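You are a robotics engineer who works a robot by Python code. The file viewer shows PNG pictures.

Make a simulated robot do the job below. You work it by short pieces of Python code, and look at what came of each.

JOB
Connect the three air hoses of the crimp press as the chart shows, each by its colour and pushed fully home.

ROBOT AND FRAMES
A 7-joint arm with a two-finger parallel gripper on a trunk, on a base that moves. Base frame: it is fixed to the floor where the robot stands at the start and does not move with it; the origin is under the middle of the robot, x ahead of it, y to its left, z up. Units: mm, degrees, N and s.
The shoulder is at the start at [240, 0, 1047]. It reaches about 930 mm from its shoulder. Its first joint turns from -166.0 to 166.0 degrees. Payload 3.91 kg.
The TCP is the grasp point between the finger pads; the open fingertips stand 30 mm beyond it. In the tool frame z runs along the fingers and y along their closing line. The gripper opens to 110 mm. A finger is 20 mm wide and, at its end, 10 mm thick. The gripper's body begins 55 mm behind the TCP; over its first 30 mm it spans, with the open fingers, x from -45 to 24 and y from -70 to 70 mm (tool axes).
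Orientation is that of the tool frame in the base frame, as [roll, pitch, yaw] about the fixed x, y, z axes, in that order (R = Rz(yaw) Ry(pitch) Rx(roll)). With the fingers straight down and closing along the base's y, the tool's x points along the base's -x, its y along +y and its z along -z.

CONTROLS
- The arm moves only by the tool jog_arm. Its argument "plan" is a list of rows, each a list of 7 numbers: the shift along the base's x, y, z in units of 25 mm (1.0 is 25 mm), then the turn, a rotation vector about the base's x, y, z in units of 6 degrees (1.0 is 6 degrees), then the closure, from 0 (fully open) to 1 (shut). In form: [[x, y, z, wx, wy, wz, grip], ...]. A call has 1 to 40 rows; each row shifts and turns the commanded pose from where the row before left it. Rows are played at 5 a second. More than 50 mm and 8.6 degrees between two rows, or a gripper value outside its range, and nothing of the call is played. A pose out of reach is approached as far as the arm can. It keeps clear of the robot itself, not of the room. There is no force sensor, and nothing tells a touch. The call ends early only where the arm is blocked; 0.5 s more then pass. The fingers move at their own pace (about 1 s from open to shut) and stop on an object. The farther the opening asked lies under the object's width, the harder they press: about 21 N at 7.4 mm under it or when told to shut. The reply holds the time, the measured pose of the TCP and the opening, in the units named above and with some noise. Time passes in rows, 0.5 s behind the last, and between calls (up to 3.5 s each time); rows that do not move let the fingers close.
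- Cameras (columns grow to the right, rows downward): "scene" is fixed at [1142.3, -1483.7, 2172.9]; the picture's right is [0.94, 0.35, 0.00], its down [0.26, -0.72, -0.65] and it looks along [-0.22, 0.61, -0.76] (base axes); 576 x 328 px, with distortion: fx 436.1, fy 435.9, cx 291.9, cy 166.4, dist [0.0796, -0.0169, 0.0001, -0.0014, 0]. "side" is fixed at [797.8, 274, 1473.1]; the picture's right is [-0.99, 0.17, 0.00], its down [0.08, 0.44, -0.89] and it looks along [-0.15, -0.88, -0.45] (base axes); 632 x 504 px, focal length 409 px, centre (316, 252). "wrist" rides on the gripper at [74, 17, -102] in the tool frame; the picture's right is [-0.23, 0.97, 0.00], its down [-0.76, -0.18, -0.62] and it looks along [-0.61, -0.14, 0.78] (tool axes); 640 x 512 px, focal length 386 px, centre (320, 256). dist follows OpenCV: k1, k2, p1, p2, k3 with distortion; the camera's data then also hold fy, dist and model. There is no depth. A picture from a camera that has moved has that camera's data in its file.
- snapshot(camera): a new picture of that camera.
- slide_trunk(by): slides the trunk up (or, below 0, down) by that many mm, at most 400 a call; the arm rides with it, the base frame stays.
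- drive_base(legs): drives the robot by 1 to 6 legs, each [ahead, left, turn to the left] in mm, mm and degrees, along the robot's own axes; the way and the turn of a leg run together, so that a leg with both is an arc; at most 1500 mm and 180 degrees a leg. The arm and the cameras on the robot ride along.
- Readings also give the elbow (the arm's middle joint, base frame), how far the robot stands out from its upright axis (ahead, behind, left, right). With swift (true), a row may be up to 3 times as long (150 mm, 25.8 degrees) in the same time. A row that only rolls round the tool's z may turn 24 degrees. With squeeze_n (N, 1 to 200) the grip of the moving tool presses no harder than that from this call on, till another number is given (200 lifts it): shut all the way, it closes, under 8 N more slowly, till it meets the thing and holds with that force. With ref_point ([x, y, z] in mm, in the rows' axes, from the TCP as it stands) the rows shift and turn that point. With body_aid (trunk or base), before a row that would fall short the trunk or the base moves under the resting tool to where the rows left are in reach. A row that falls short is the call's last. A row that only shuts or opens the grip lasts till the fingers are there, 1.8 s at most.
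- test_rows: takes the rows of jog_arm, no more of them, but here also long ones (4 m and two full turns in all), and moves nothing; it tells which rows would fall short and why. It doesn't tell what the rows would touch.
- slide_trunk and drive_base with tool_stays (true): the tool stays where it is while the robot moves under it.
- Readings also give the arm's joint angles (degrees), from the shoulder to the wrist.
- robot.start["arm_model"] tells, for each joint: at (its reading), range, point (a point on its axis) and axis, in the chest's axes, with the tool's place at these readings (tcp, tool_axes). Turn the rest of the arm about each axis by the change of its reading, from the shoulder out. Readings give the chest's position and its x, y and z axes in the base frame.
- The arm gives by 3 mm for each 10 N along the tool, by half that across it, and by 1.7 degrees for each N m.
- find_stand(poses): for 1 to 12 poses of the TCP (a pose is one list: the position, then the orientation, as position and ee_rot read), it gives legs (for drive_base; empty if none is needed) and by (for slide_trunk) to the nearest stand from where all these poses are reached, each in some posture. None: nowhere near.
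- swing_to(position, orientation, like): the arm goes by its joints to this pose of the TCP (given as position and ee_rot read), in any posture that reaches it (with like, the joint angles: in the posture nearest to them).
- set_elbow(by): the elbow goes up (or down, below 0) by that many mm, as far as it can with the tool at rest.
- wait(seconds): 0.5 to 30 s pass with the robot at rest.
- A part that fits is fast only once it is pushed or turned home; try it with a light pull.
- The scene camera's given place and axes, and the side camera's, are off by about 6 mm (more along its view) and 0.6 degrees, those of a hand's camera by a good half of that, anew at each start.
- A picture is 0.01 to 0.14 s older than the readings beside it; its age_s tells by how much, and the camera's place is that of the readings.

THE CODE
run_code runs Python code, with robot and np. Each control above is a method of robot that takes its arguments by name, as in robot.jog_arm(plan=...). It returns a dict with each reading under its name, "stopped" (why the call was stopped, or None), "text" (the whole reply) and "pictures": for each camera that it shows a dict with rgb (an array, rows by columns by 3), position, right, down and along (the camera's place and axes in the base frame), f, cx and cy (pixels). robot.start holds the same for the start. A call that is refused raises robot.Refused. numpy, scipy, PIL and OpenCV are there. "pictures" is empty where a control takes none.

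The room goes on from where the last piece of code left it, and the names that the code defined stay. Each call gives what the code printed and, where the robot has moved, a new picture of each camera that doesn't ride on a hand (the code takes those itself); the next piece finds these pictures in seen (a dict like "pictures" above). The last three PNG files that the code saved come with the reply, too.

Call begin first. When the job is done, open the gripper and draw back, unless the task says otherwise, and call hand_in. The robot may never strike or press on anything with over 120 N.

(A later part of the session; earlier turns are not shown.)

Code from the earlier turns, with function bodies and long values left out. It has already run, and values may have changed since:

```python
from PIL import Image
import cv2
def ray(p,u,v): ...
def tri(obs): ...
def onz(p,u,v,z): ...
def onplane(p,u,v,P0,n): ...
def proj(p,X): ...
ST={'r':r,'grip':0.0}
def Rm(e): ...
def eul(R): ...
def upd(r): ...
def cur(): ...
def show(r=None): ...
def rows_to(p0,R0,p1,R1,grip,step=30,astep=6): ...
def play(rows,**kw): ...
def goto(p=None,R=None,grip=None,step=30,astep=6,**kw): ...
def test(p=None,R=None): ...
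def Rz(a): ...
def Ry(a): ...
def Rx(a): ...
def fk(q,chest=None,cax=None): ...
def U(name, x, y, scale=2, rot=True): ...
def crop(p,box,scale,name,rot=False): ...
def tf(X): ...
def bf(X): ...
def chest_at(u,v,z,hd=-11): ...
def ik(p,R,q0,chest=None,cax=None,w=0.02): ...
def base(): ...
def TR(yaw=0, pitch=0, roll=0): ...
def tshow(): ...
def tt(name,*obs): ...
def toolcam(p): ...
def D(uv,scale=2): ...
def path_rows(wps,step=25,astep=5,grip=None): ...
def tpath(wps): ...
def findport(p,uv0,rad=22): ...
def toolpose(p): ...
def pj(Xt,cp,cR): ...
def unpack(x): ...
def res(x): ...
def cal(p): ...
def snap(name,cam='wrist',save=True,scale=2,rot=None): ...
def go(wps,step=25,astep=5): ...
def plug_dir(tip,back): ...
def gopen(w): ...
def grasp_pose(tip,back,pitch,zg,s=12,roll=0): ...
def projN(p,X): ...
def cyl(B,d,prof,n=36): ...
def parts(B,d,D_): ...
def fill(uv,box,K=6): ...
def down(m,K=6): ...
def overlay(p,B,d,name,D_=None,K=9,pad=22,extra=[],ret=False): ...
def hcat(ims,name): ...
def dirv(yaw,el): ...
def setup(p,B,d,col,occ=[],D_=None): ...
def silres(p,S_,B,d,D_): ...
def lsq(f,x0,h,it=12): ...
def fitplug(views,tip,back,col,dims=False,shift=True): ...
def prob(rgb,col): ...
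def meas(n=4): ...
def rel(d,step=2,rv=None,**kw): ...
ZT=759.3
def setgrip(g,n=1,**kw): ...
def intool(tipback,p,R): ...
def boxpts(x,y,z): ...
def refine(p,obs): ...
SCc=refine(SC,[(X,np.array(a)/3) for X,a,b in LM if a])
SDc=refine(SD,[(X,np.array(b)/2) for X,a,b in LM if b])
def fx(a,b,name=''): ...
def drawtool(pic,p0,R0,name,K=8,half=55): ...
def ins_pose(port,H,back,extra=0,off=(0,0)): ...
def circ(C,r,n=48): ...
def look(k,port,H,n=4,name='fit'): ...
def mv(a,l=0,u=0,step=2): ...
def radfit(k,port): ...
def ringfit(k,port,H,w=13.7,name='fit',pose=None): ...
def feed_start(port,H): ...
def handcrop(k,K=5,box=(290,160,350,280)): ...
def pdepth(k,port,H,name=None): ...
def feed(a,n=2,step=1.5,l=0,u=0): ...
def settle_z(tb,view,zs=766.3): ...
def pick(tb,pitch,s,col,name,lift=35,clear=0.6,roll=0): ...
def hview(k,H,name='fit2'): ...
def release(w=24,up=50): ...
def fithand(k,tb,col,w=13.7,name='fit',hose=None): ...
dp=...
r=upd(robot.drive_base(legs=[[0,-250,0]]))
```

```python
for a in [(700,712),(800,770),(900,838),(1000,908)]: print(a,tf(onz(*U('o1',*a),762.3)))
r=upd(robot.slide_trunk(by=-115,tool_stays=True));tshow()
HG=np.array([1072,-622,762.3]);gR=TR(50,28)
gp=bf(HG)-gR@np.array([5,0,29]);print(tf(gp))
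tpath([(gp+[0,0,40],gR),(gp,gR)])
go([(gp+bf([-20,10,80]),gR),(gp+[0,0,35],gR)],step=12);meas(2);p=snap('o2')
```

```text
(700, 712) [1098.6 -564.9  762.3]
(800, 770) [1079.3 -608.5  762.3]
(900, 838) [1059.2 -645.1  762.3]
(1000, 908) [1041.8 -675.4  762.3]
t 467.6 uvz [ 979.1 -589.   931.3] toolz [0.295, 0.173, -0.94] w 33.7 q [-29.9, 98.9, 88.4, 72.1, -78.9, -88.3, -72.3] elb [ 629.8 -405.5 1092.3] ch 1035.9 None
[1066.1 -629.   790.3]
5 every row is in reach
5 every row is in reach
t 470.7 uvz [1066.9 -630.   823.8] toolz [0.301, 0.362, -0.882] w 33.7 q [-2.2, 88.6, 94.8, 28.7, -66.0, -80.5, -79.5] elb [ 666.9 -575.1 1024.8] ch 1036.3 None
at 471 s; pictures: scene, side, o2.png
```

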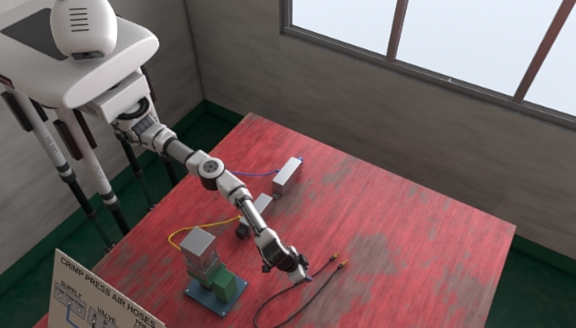

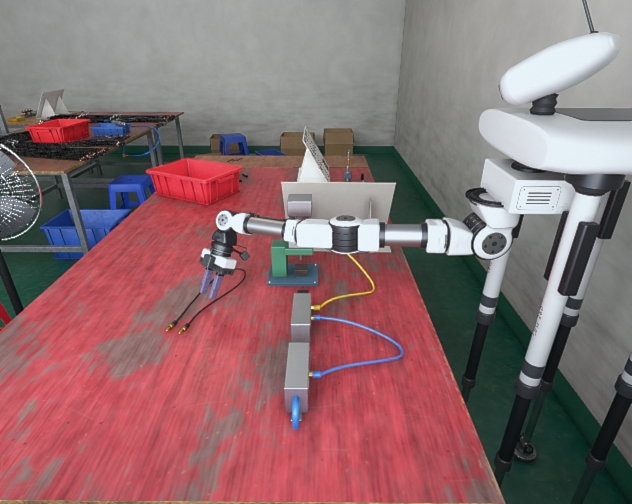

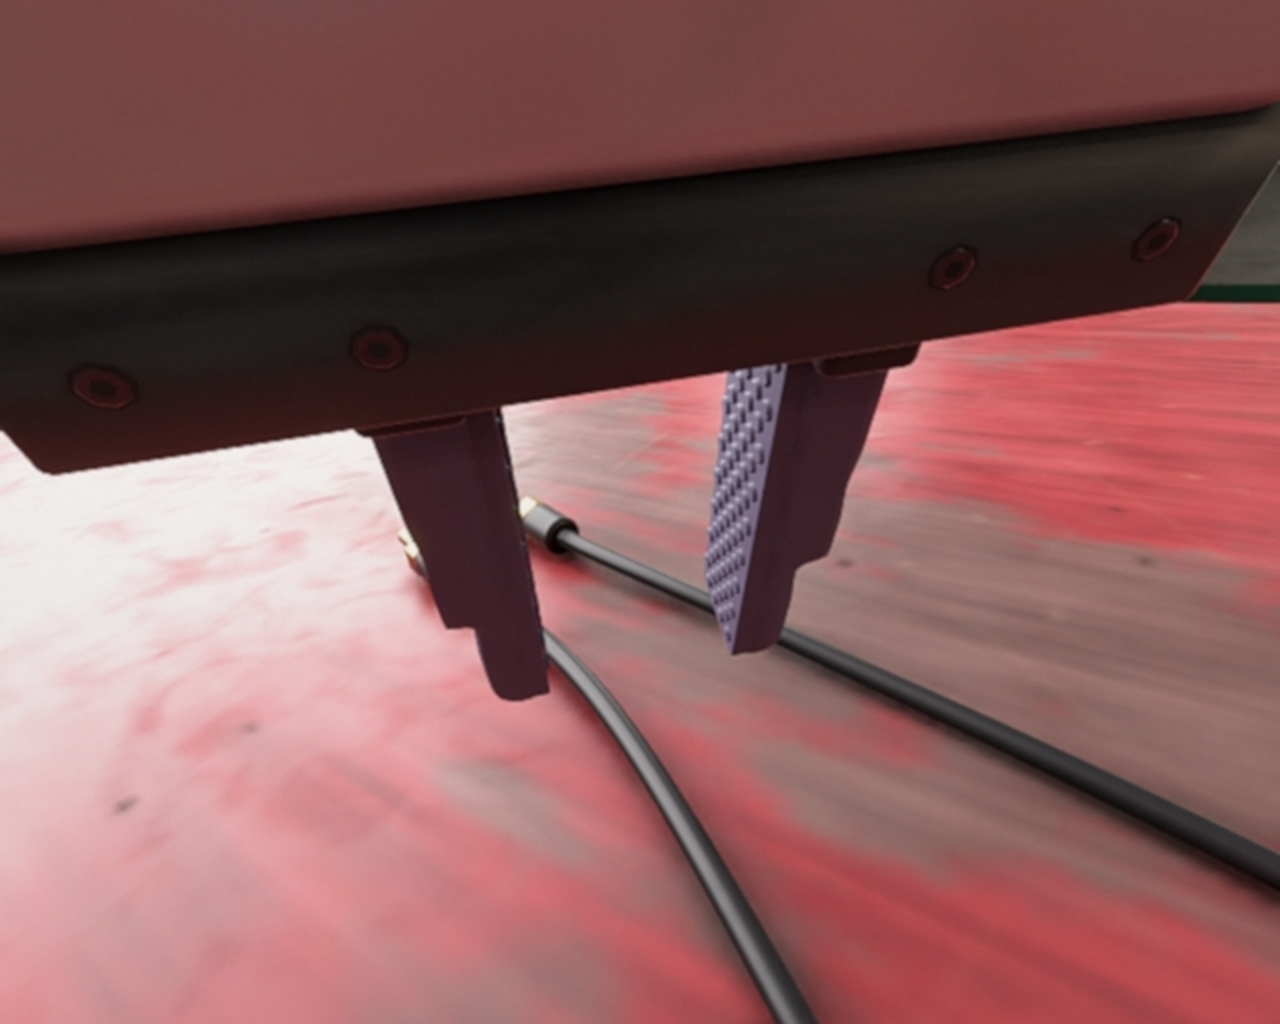

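```python
goto(gp+[0,0,10],gR,step=6);t,_=meas(2);rel(np.array([0,0,-9.7])+0.5*tf(gp+[0,0,10]-t),step=3);tshow()
setgrip(gopen(14));setgrip(1.0,squeeze_n=10);setgrip(1.0,n=4);tshow()
rel([-3,3,6],step=2);tshow();p=snap('o3')
```

```text
t 473.9 uvz [1065.7 -629.5  792.1] toolz [0.301, 0.362, -0.882] w 33.8 q [-1.4, 85.8, 94.6, 26.9, -64.5, -78.0, -79.8] elb [ 665.1 -576.8 1005.8] ch 1036.3 None
t 476.8 uvz [1065.6 -629.5  792.1] toolz [0.301, 0.362, -0.882] w 4.9 q [-1.4, 85.8, 94.6, 27.0, -64.5, -78.1, -79.8] elb [ 665.1 -576.8 1005.8] ch 1036.3 None
t 478.1 uvz [1063.3 -626.4  797. ] toolz [0.301, 0.362, -0.882] w 4.9 q [-3.3, 86.5, 96.3, 30.4, -65.8, -78.4, -81.4] elb [ 667.8 -567.6 1015.4] ch 1040.4 None
at 479 s; pictures: scene, side, o3.png
```

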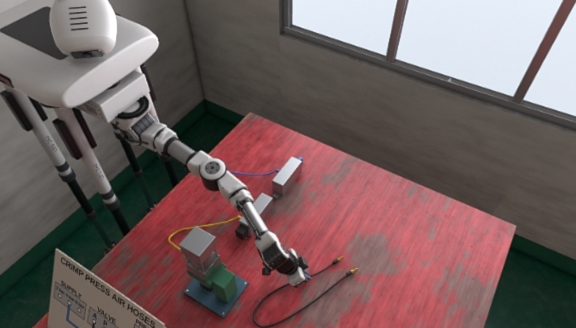

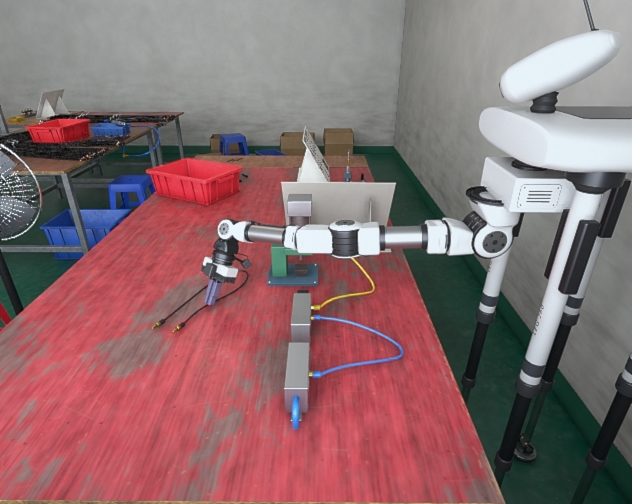

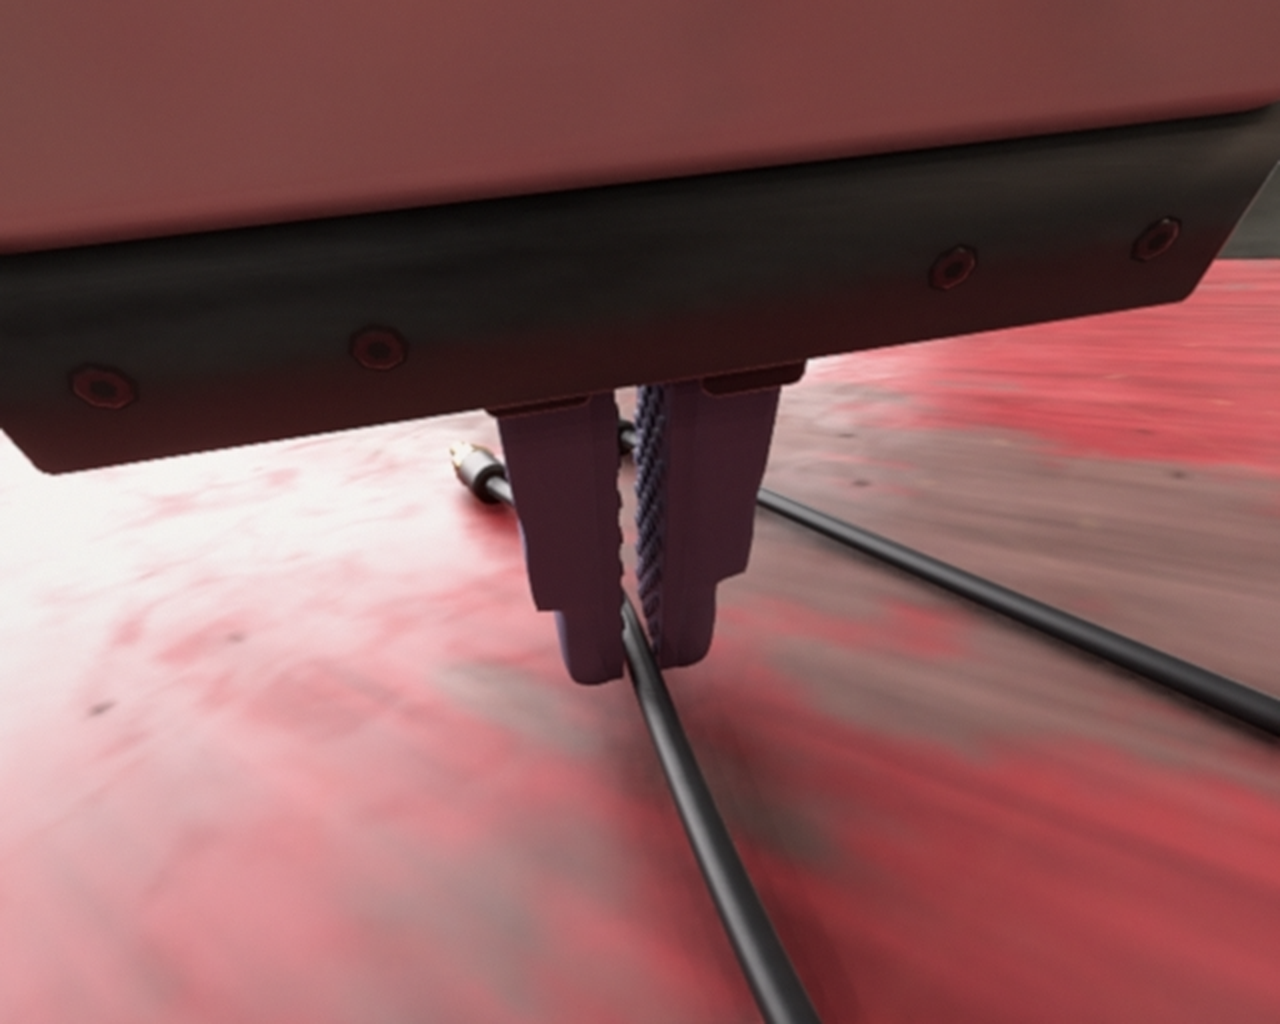

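```python
go([(bf([1000,-520,798]),TR(60,28)),(bf([935,-440,797]),TR(72,28))],step=8,astep=2)
rel([0,0,-4],step=2);setgrip(gopen(30),squeeze_n=200);rel([0,0,60],step=10)
go([(bf([925,-440,900]),TR(60,10))],step=15);meas(2);p=snap('o4')
```

```text
6 every row is in reach
t 488.9 uvz [ 934.5 -438.5  797. ] toolz [0.153, 0.441, -0.885] w 4.9 q [-41.5, 88.9, 97.7, 78.8, -64.0, -91.5, -110.6] elb [ 598.8 -339.1 1028.9] ch 1038.1 None
3 every row is in reach
t 494.8 uvz [ 926.2 -440.5  900.9] toolz [0.086, 0.149, -0.985] w 30.3 q [-45.8, 93.8, 85.1, 75.7, -82.5, -95.6, -89.1] elb [ 580.9 -319.8 1064.9] ch 1039.1 None
at 496 s; pictures: scene, side, o4.png
```

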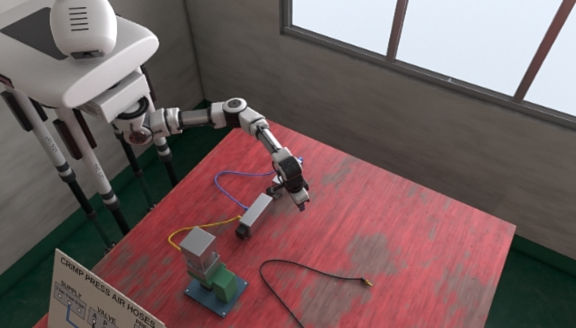

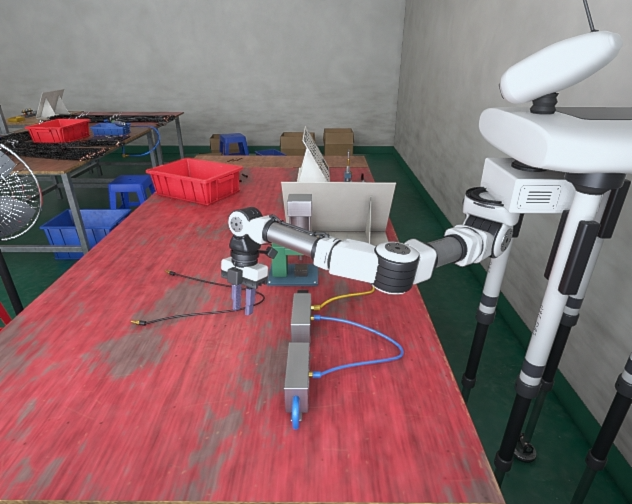

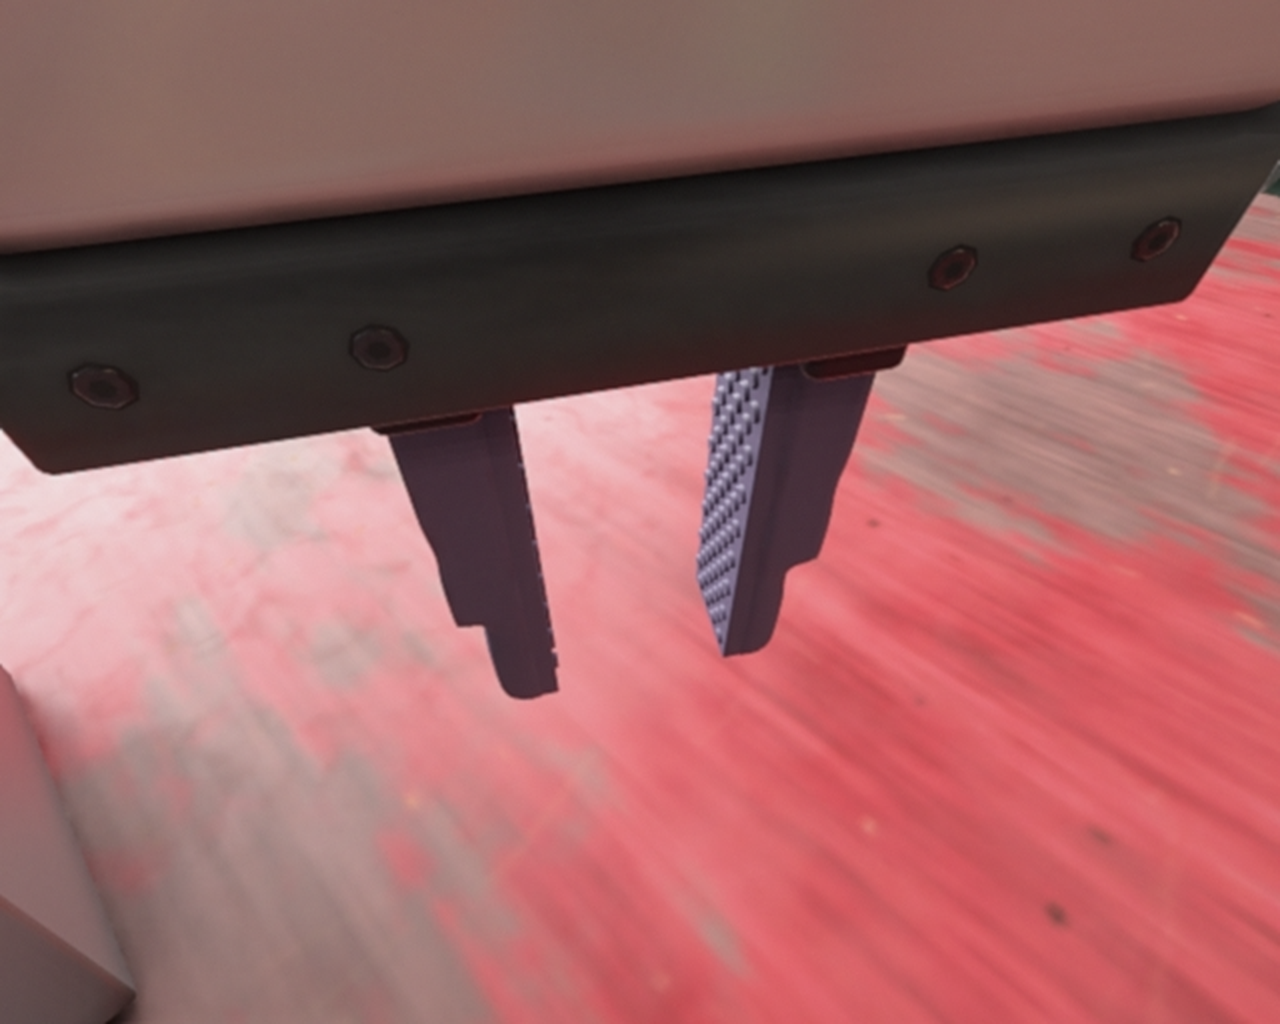

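```python
sd,sc=seen['side'],seen['scene']
crop(sc,(220,220,420,328),6,'z1')
for a in [(371,284),(360,280),(330,275),(300,265),(275,260),(263,263),(261,272),(270,289),(300,323)]: print(a,tf(onz(SCc,*a,763)))
for a in [(131,322),(147,322),(167,272),(180,275),(265,298)]: print(a,tf(onz(SDc,*a,763)))
go([(bf([900,-620,930]),TR(0,10))],step=15);meas(2);p=snap('o5')
```

```text
(371, 284) [1264.1 -518.4  763. ]
(360, 280) [1226.1 -525.4  763. ]
(330, 275) [1130.2 -564.5  763. ]
(300, 265) [1022.3 -587.7  763. ]
(275, 260) [ 936.7 -618.5  763. ]
(263, 263) [ 907.3 -650.9  763. ]
(261, 272) [ 921.2 -682.9  763. ]
(270, 289) [ 983.  -717.9  763. ]
(300, 323) [1129.1 -761.4  763. ]
(131, 322) [1277.4 -532.9  763. ]
(147, 322) [1231.3 -533.4  763. ]
(167, 272) [1273.1 -826.1  763. ]
(180, 275) [1220.8 -805.5  763. ]
(265, 298) [ 907.5 -663.2  763. ]
8 every row is in reach
t 503.2 uvz [ 899.6 -618.8  931.5] toolz [0.175, 0.002, -0.985] w 30.3 q [-36.9, 95.3, 81.2, 87.1, -87.0, -92.7, -50.3] elb [ 611.6 -366.7 1074.8] ch 1035.2 None
at 505 s; pictures: scene, side, z1.png, o5.png
```

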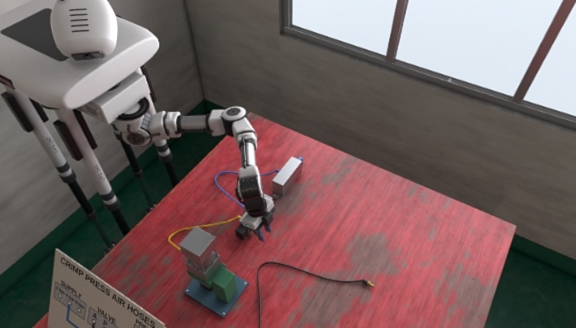

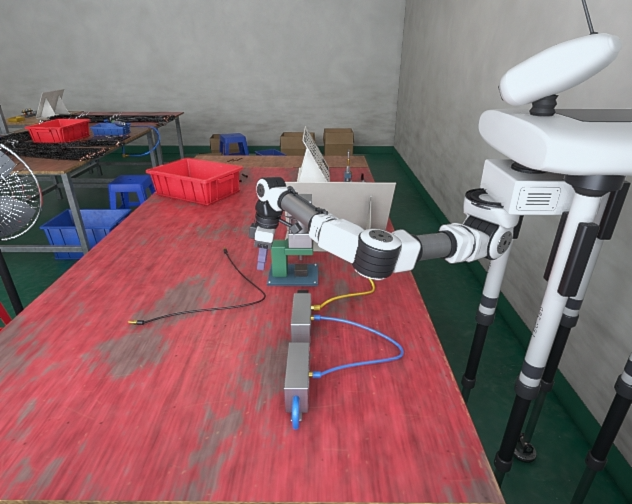

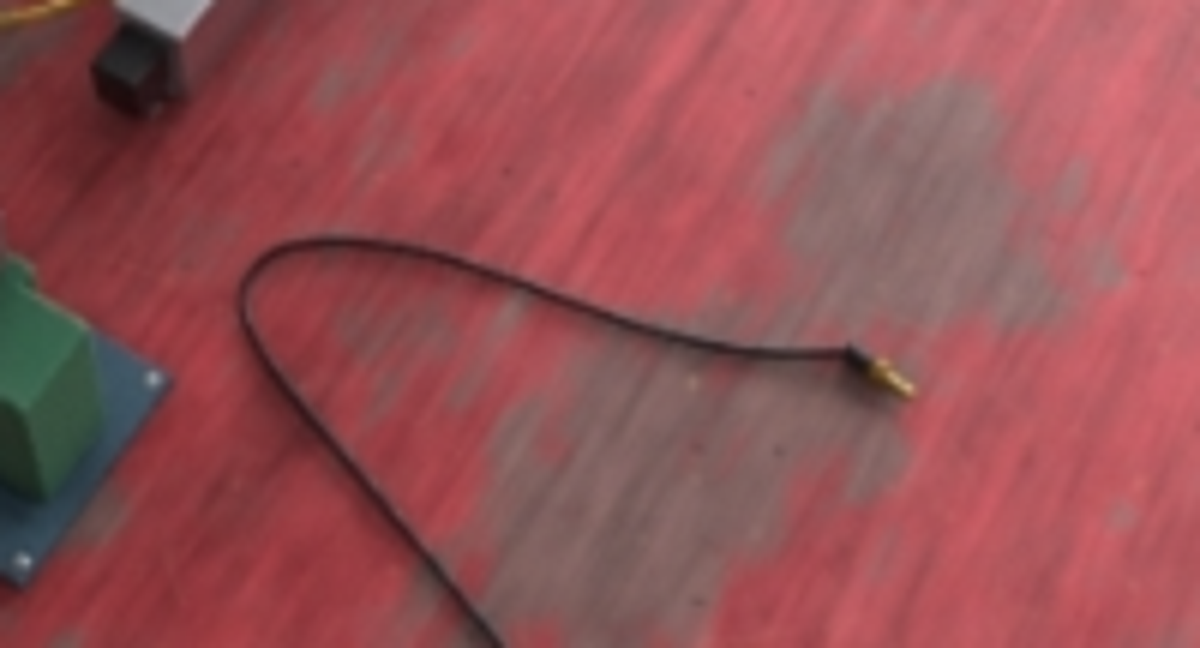

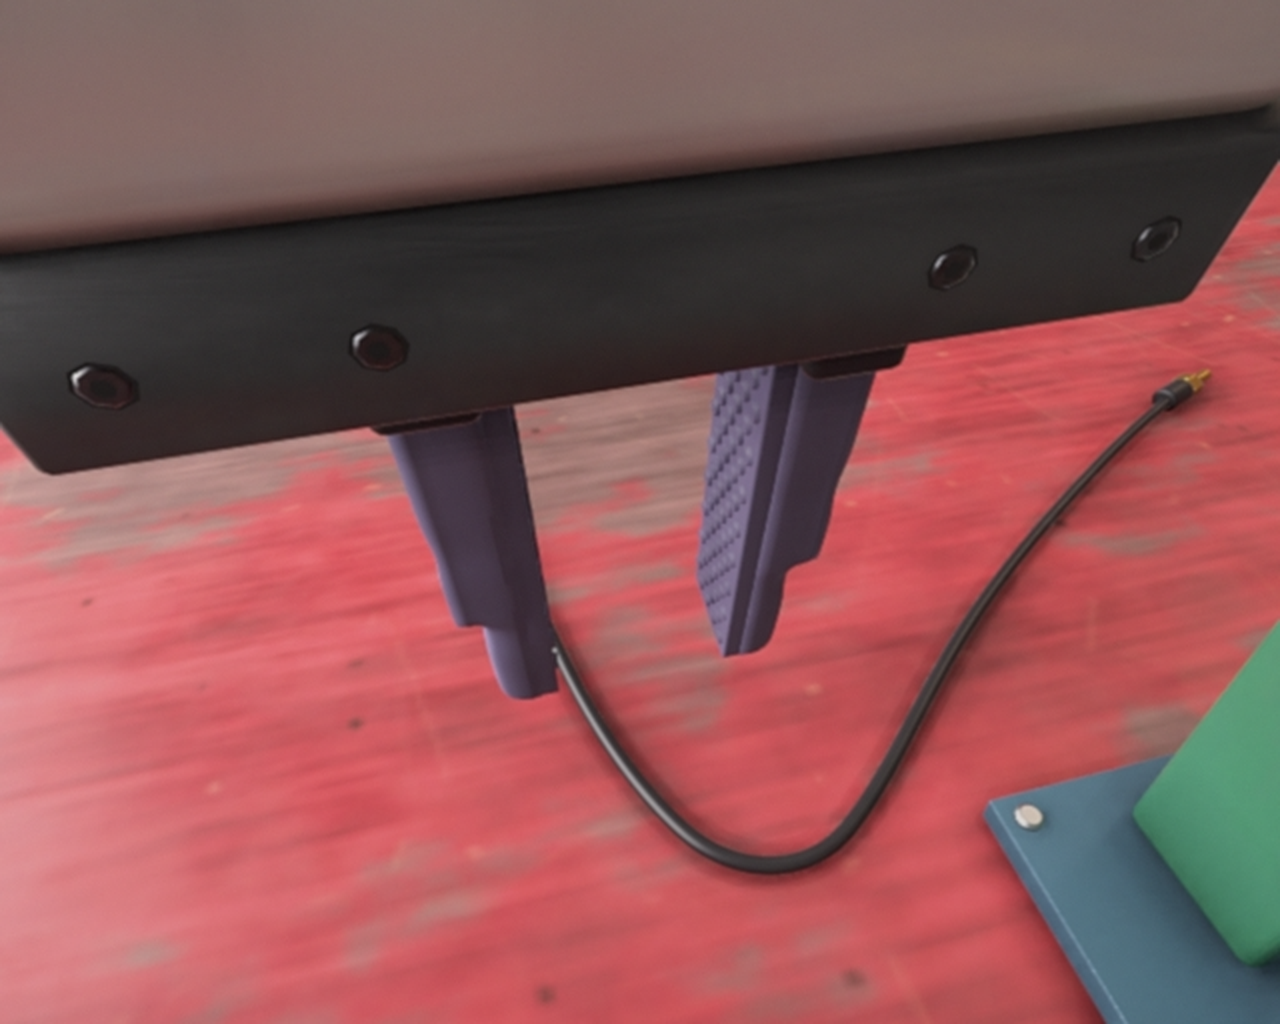

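```python
ims=[]
for i in range(4):
    sd=snap('s1','side',save=False);ims.append(cv2.resize(sd['rgb'][220:360,100:320],None,fx=3,fy=3,interpolation=cv2.INTER_CUBIC));upd(robot.wait(seconds=1.5))
Image.fromarray(np.vstack([np.hstack(ims[:2]),np.hstack(ims[2:])])).save('z1.png')
p=snap('o6')
```

```text
at 513 s; pictures: scene, side, z1.png, o6.png
```

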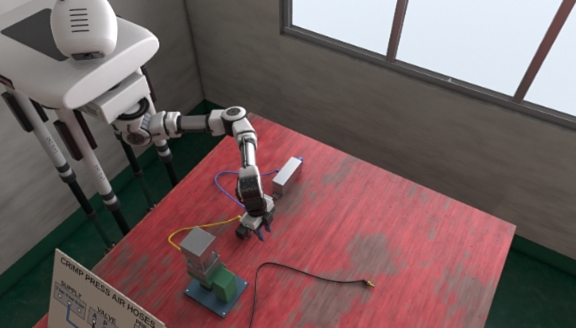

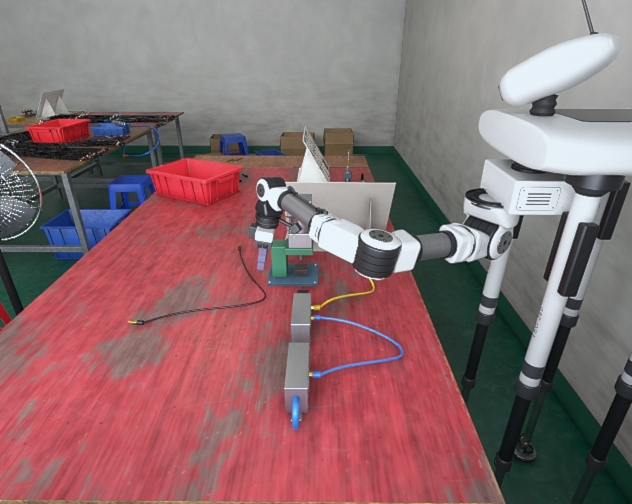

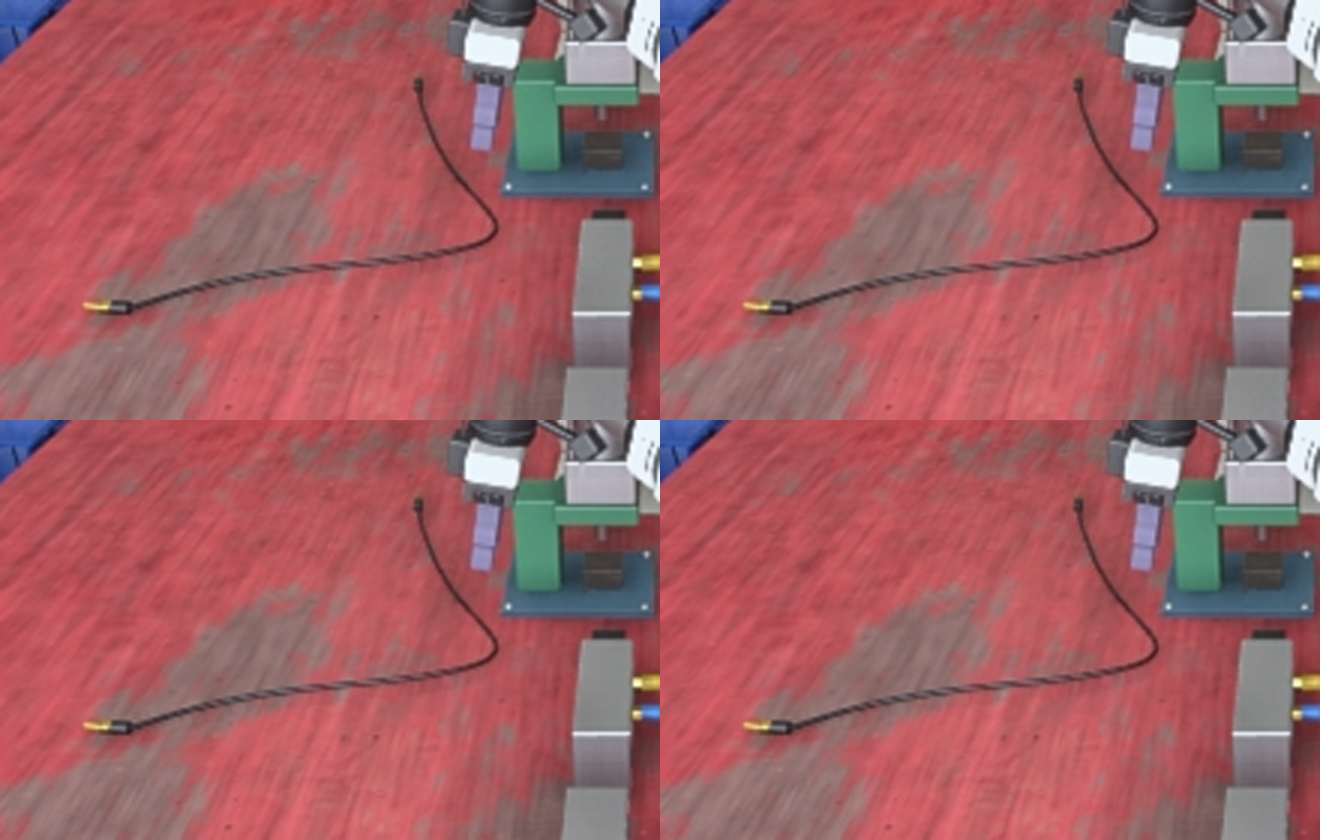

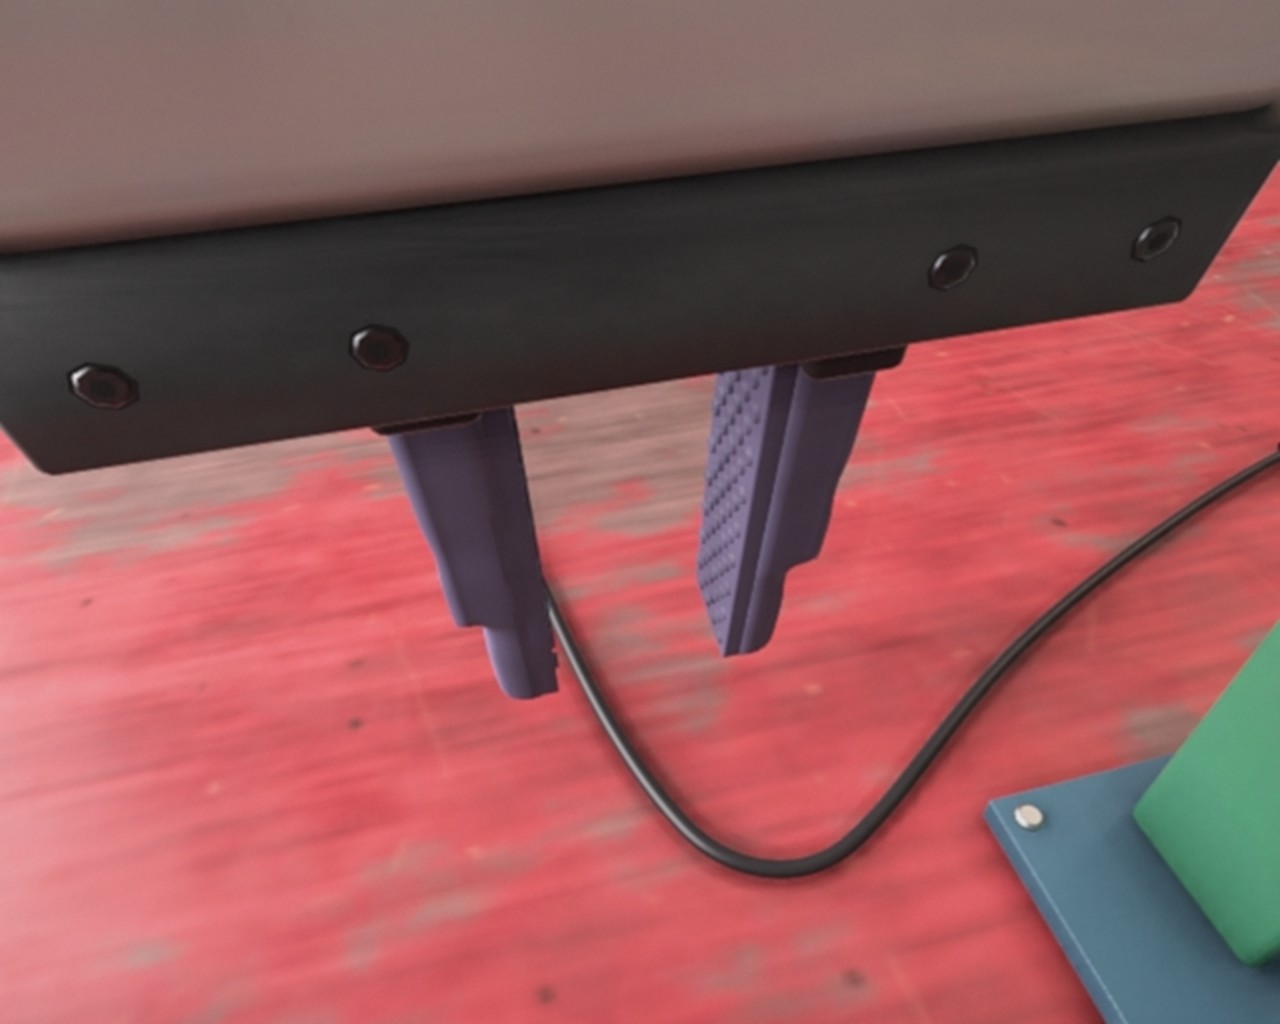

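```python
sc=seen['scene']
for a in [(371,284),(360,281),(345,282),(330,279),(315,274),(300,269)]: print(a,tf(onz(SCc,*a,763)))
HG=np.array([1125,-575,762.3]);gR=TR(12,34)
gp=bf(HG)-gR@np.array([5,0,29]);print(tf(gp))
ST['grip']=gopen(40)
go([(gp+bf([-40,0,90]),gR),(gp+bf([-10,0,45]),gR)],step=15);meas(2);p=snap('p1')
```

```text
(371, 284) [1264.1 -518.4  763. ]
(360, 281) [1227.7 -528.7  763. ]
(345, 282) [1186.1 -559.6  763. ]
(330, 279) [1137.4 -577.6  763. ]
(315, 274) [1084.4 -589.1  763. ]
(300, 269) [1030.4 -600.9  763. ]
[1113.2 -577.5  789.1]
7 every row is in reach
t 517.2 uvz [1102.8 -575.7  833.1] toolz [0.544, 0.116, -0.831] w 40.3 q [-19.5, 85.5, 87.6, 46.9, -61.7, -63.4, -44.9] elb [ 654.1 -468.1 1013.2] ch 1042.8 None
at 518 s; pictures: scene, side, p1.png
```

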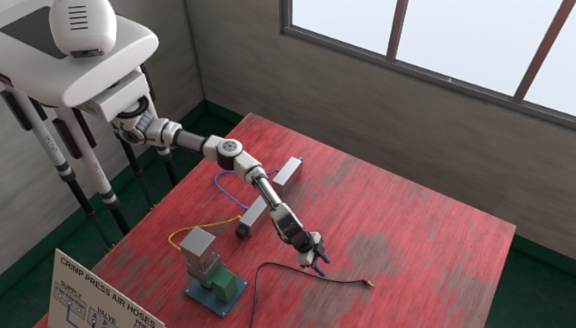

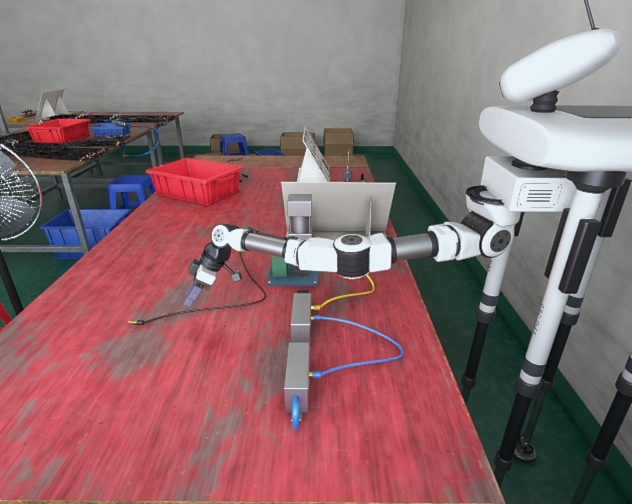

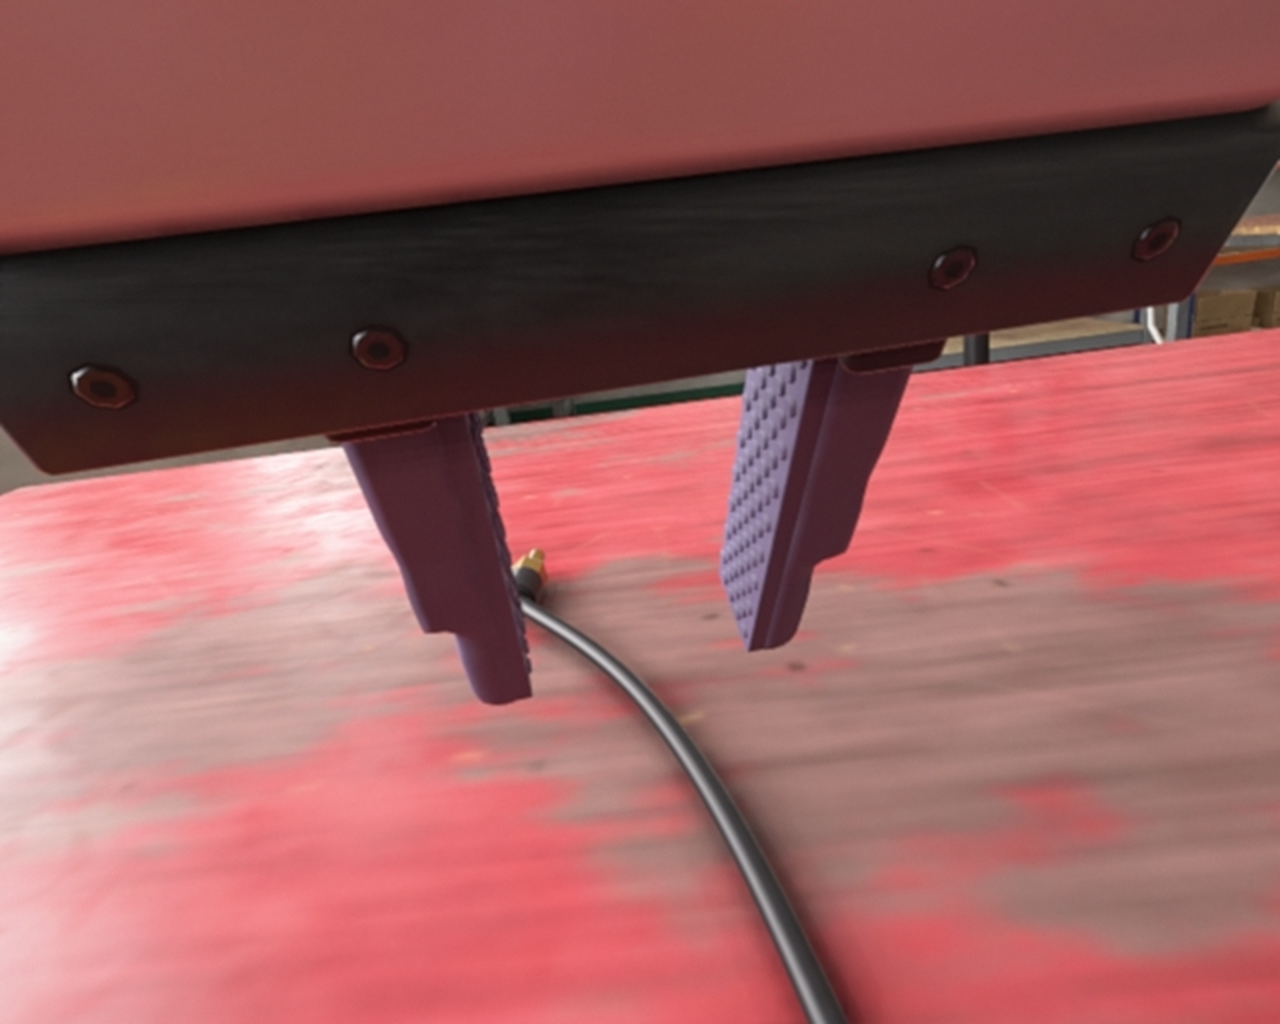

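```python
pts=np.array([tf(onz(*U('p1',*a),762.3)) for a in [(650,702),(690,755),(725,812),(760,885),(800,975)]]);print(pts)
v=np.interp(1130,pts[::-1,0],pts[::-1,1]);HG=np.array([1130,v,762.3]);gR=TR(14,34)
gp=bf(HG)-gR@np.array([6,0,29.3]);print(tf(gp),min((gp+gR@np.array([9.3,0,30]))[2],999))
goto(gp+[0,0,10],gR,step=6);t,_=meas(2);rel(np.array([0,0,-10])+0.5*tf(gp+[0,0,10]-t),step=3);tshow()
setgrip(gopen(14));setgrip(1.0,squeeze_n=12);setgrip(1.0,n=3);tshow()
IM=[]
def watch(box=(100,220,340,440),K=2):
    sd=snap('s1','side',save=False);IM.append(cv2.resize(sd['rgb'][box[1]:box[3],box[0]:box[2]],None,fx=K,fy=K,interpolation=cv2.INTER_CUBIC))
    ims=IM[-6:]+[np.zeros_like(IM[-1])]*max(0,6-len(IM));Image.fromarray(np.vstack([np.hstack(ims[:3]),np.hstack(ims[3:])])).save('watch.png')
rel([0,0,8],step=2);watch();p=snap('p2',scale=1)
for pp,yaw in (([1095,-500,800],30),([1040,-430,800],48),([970,-370,800],65)):
    go([(bf(pp),TR(yaw,34))],step=8,astep=2);watch()
upd(robot.wait(seconds=3));watch();upd(robot.wait(seconds=3));watch();p=snap('p3',scale=1)
```

```text
[[1168.1 -570.6  762.3]
 [1142.8 -580.5  762.3]
 [1121.6 -587.2  762.3]
 [1100.6 -592.   762.3]
 [1080.8 -596.   762.3]]
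[1118.9 -587.3  789.9] 759.8743371177582
t 520.8 uvz [1118.9 -586.9  791.1] toolz [0.539, 0.133, -0.832] w 40.3 q [-11.8, 82.1, 86.7, 33.5, -60.6, -58.6, -42.9] elb [ 661.4 -516.2  995.9] ch 1042.8 None
t 523.9 uvz [1119.  -587.   791.1] toolz [0.54, 0.135, -0.831] w 5.1 q [-11.7, 82.1, 86.7, 33.4, -60.5, -58.7, -43.3] elb [ 661.4 -516.2  995.9] ch 1042.8 None
3 every row is in reach
t 530.1 uvz [1093.4 -501.1  799.8] toolz [0.485, 0.281, -0.828] w 5.1 q [-21.7, 82.4, 88.3, 43.9, -54.6, -66.3, -59.4] elb [ 655.2 -451.   999. ] ch 1047.3 None
3 every row is in reach
t 534.1 uvz [1041.7 -428.5  799.7] toolz [0.378, 0.418, -0.826] w 5.1 q [-32.5, 82.7, 88.9, 58.0, -49.9, -78.3, -77.8] elb [ 625.4 -389.5  989.5] ch 1037.0 None
3 every row is in reach
t 538.2 uvz [ 970.5 -369.5  800.2] toolz [0.238, 0.5, -0.833] w 5.1 q [-43.5, 82.0, 89.8, 71.6, -48.7, -89.6, -94.2] elb [ 589.8 -333.8  988.4] ch 1039.6 None
at 549 s; pictures: scene, side, p2.png, watch.png, p3.png
```

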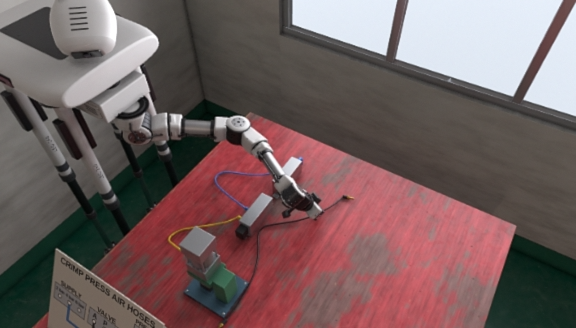

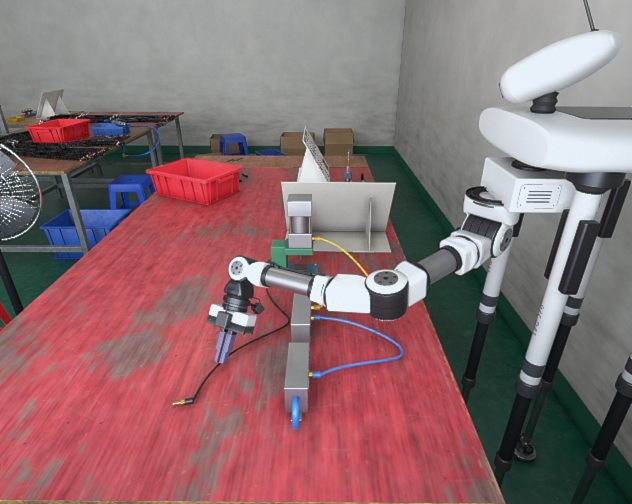

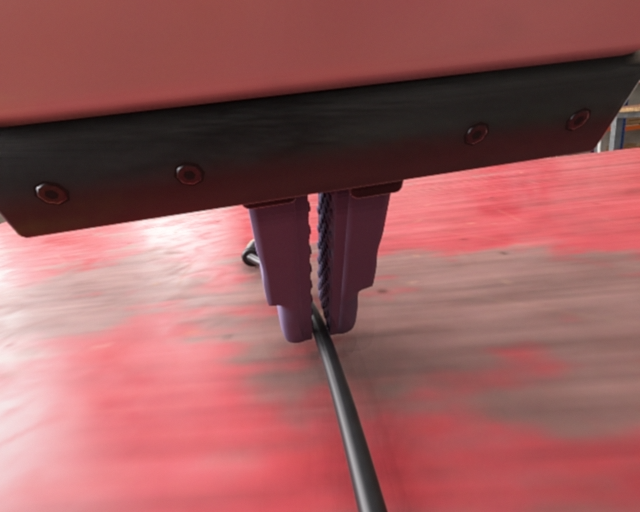

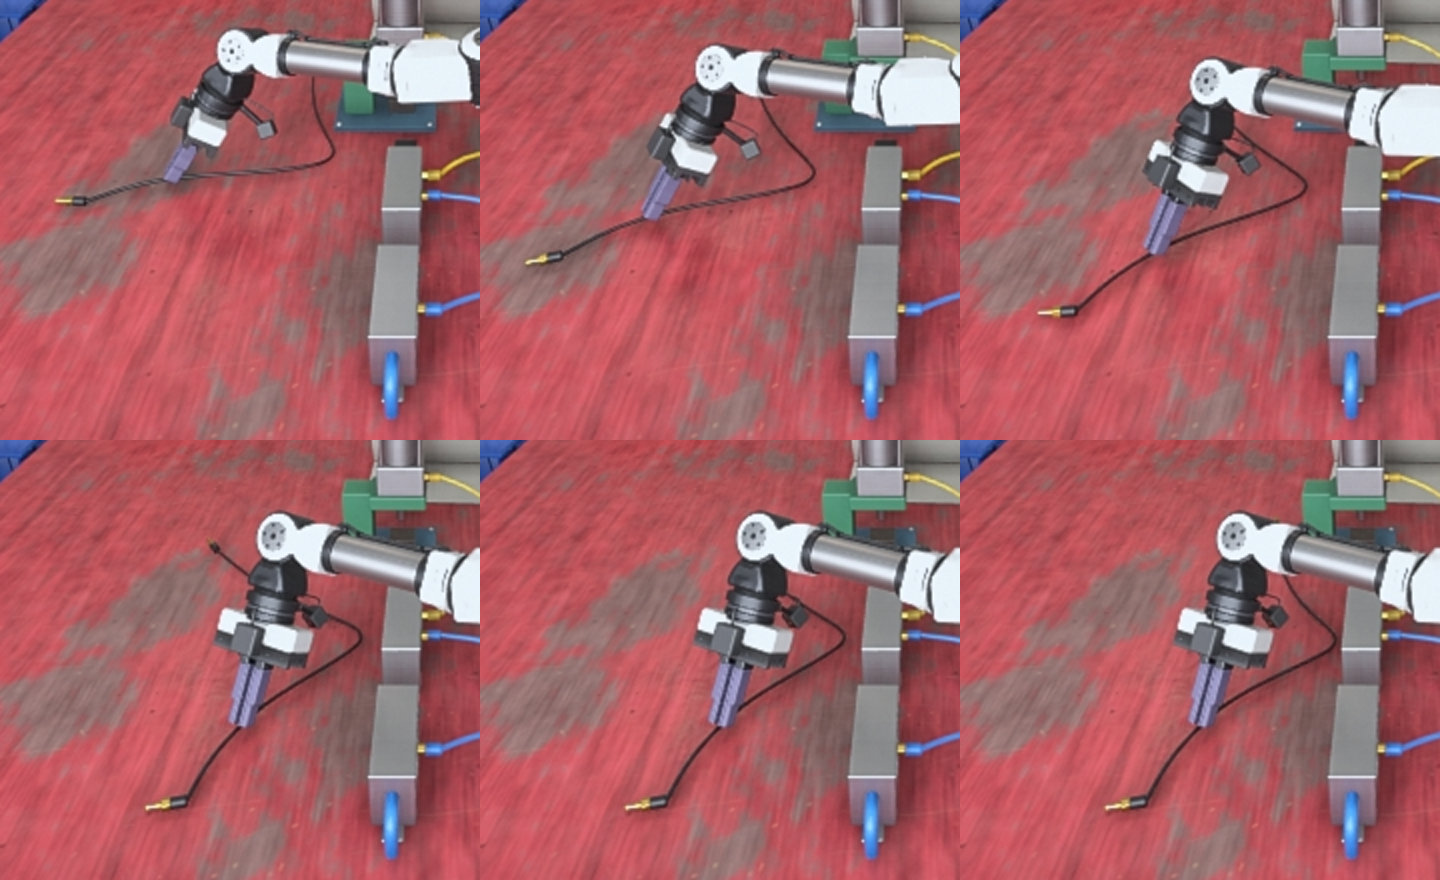

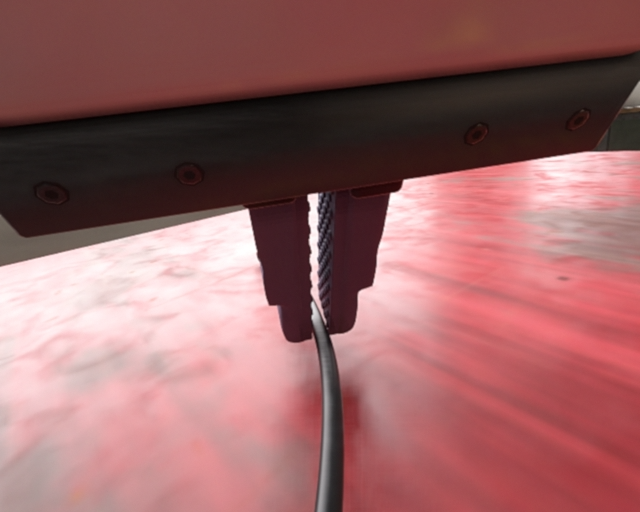

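```python
def pinch_pose(u,v,yaw,pitch,h=0.8):
    R=TR(yaw,pitch);c=R@np.array([9.3,0,30]);return bf([u,v,ZT+h])-c,R
go([pinch_pose(915,-345,62,30,8)],step=8,astep=2)
go([pinch_pose(915,-345,62,30,1.0)],step=3,astep=2)
setgrip(gopen(11),squeeze_n=200);tshow();watch()
go([pinch_pose(915,-345,62,16,1.0)],step=3,astep=3);watch();p=snap('p4')
```

```text
2 every row is in reach
t 555.5 uvz [ 911.  -350.5  797. ] toolz [0.23, 0.447, -0.864] w 5.1 q [-54.7, 81.2, 90.0, 86.3, -51.1, -91.7, -93.4] elb [ 540.7 -282.6  985.7] ch 1037.8 None
1 every row is in reach
t 556.8 uvz [ 913.2 -351.   791.9] toolz [0.238, 0.44, -0.866] w 5.1 q [-54.8, 80.5, 90.1, 86.1, -50.7, -90.8, -93.1] elb [ 541.9 -284.   978.3] ch 1037.9 None
t 557.8 uvz [ 913.1 -351.   791.8] toolz [0.238, 0.44, -0.866] w 11.1 q [-54.8, 80.5, 90.1, 86.1, -50.7, -90.8, -93.1] elb [ 541.9 -284.   978.3] ch 1037.8 None
2 every row is in reach
t 559.3 uvz [ 915.3 -345.4  791.3] toolz [0.132, 0.238, -0.962] w 11.1 q [-53.8, 79.6, 84.3, 77.2, -62.8, -91.5, -84.1] elb [ 541.3 -287.1  974.3] ch 1036.6 None
at 559 s; pictures: scene, side, watch.png, p4.png
```

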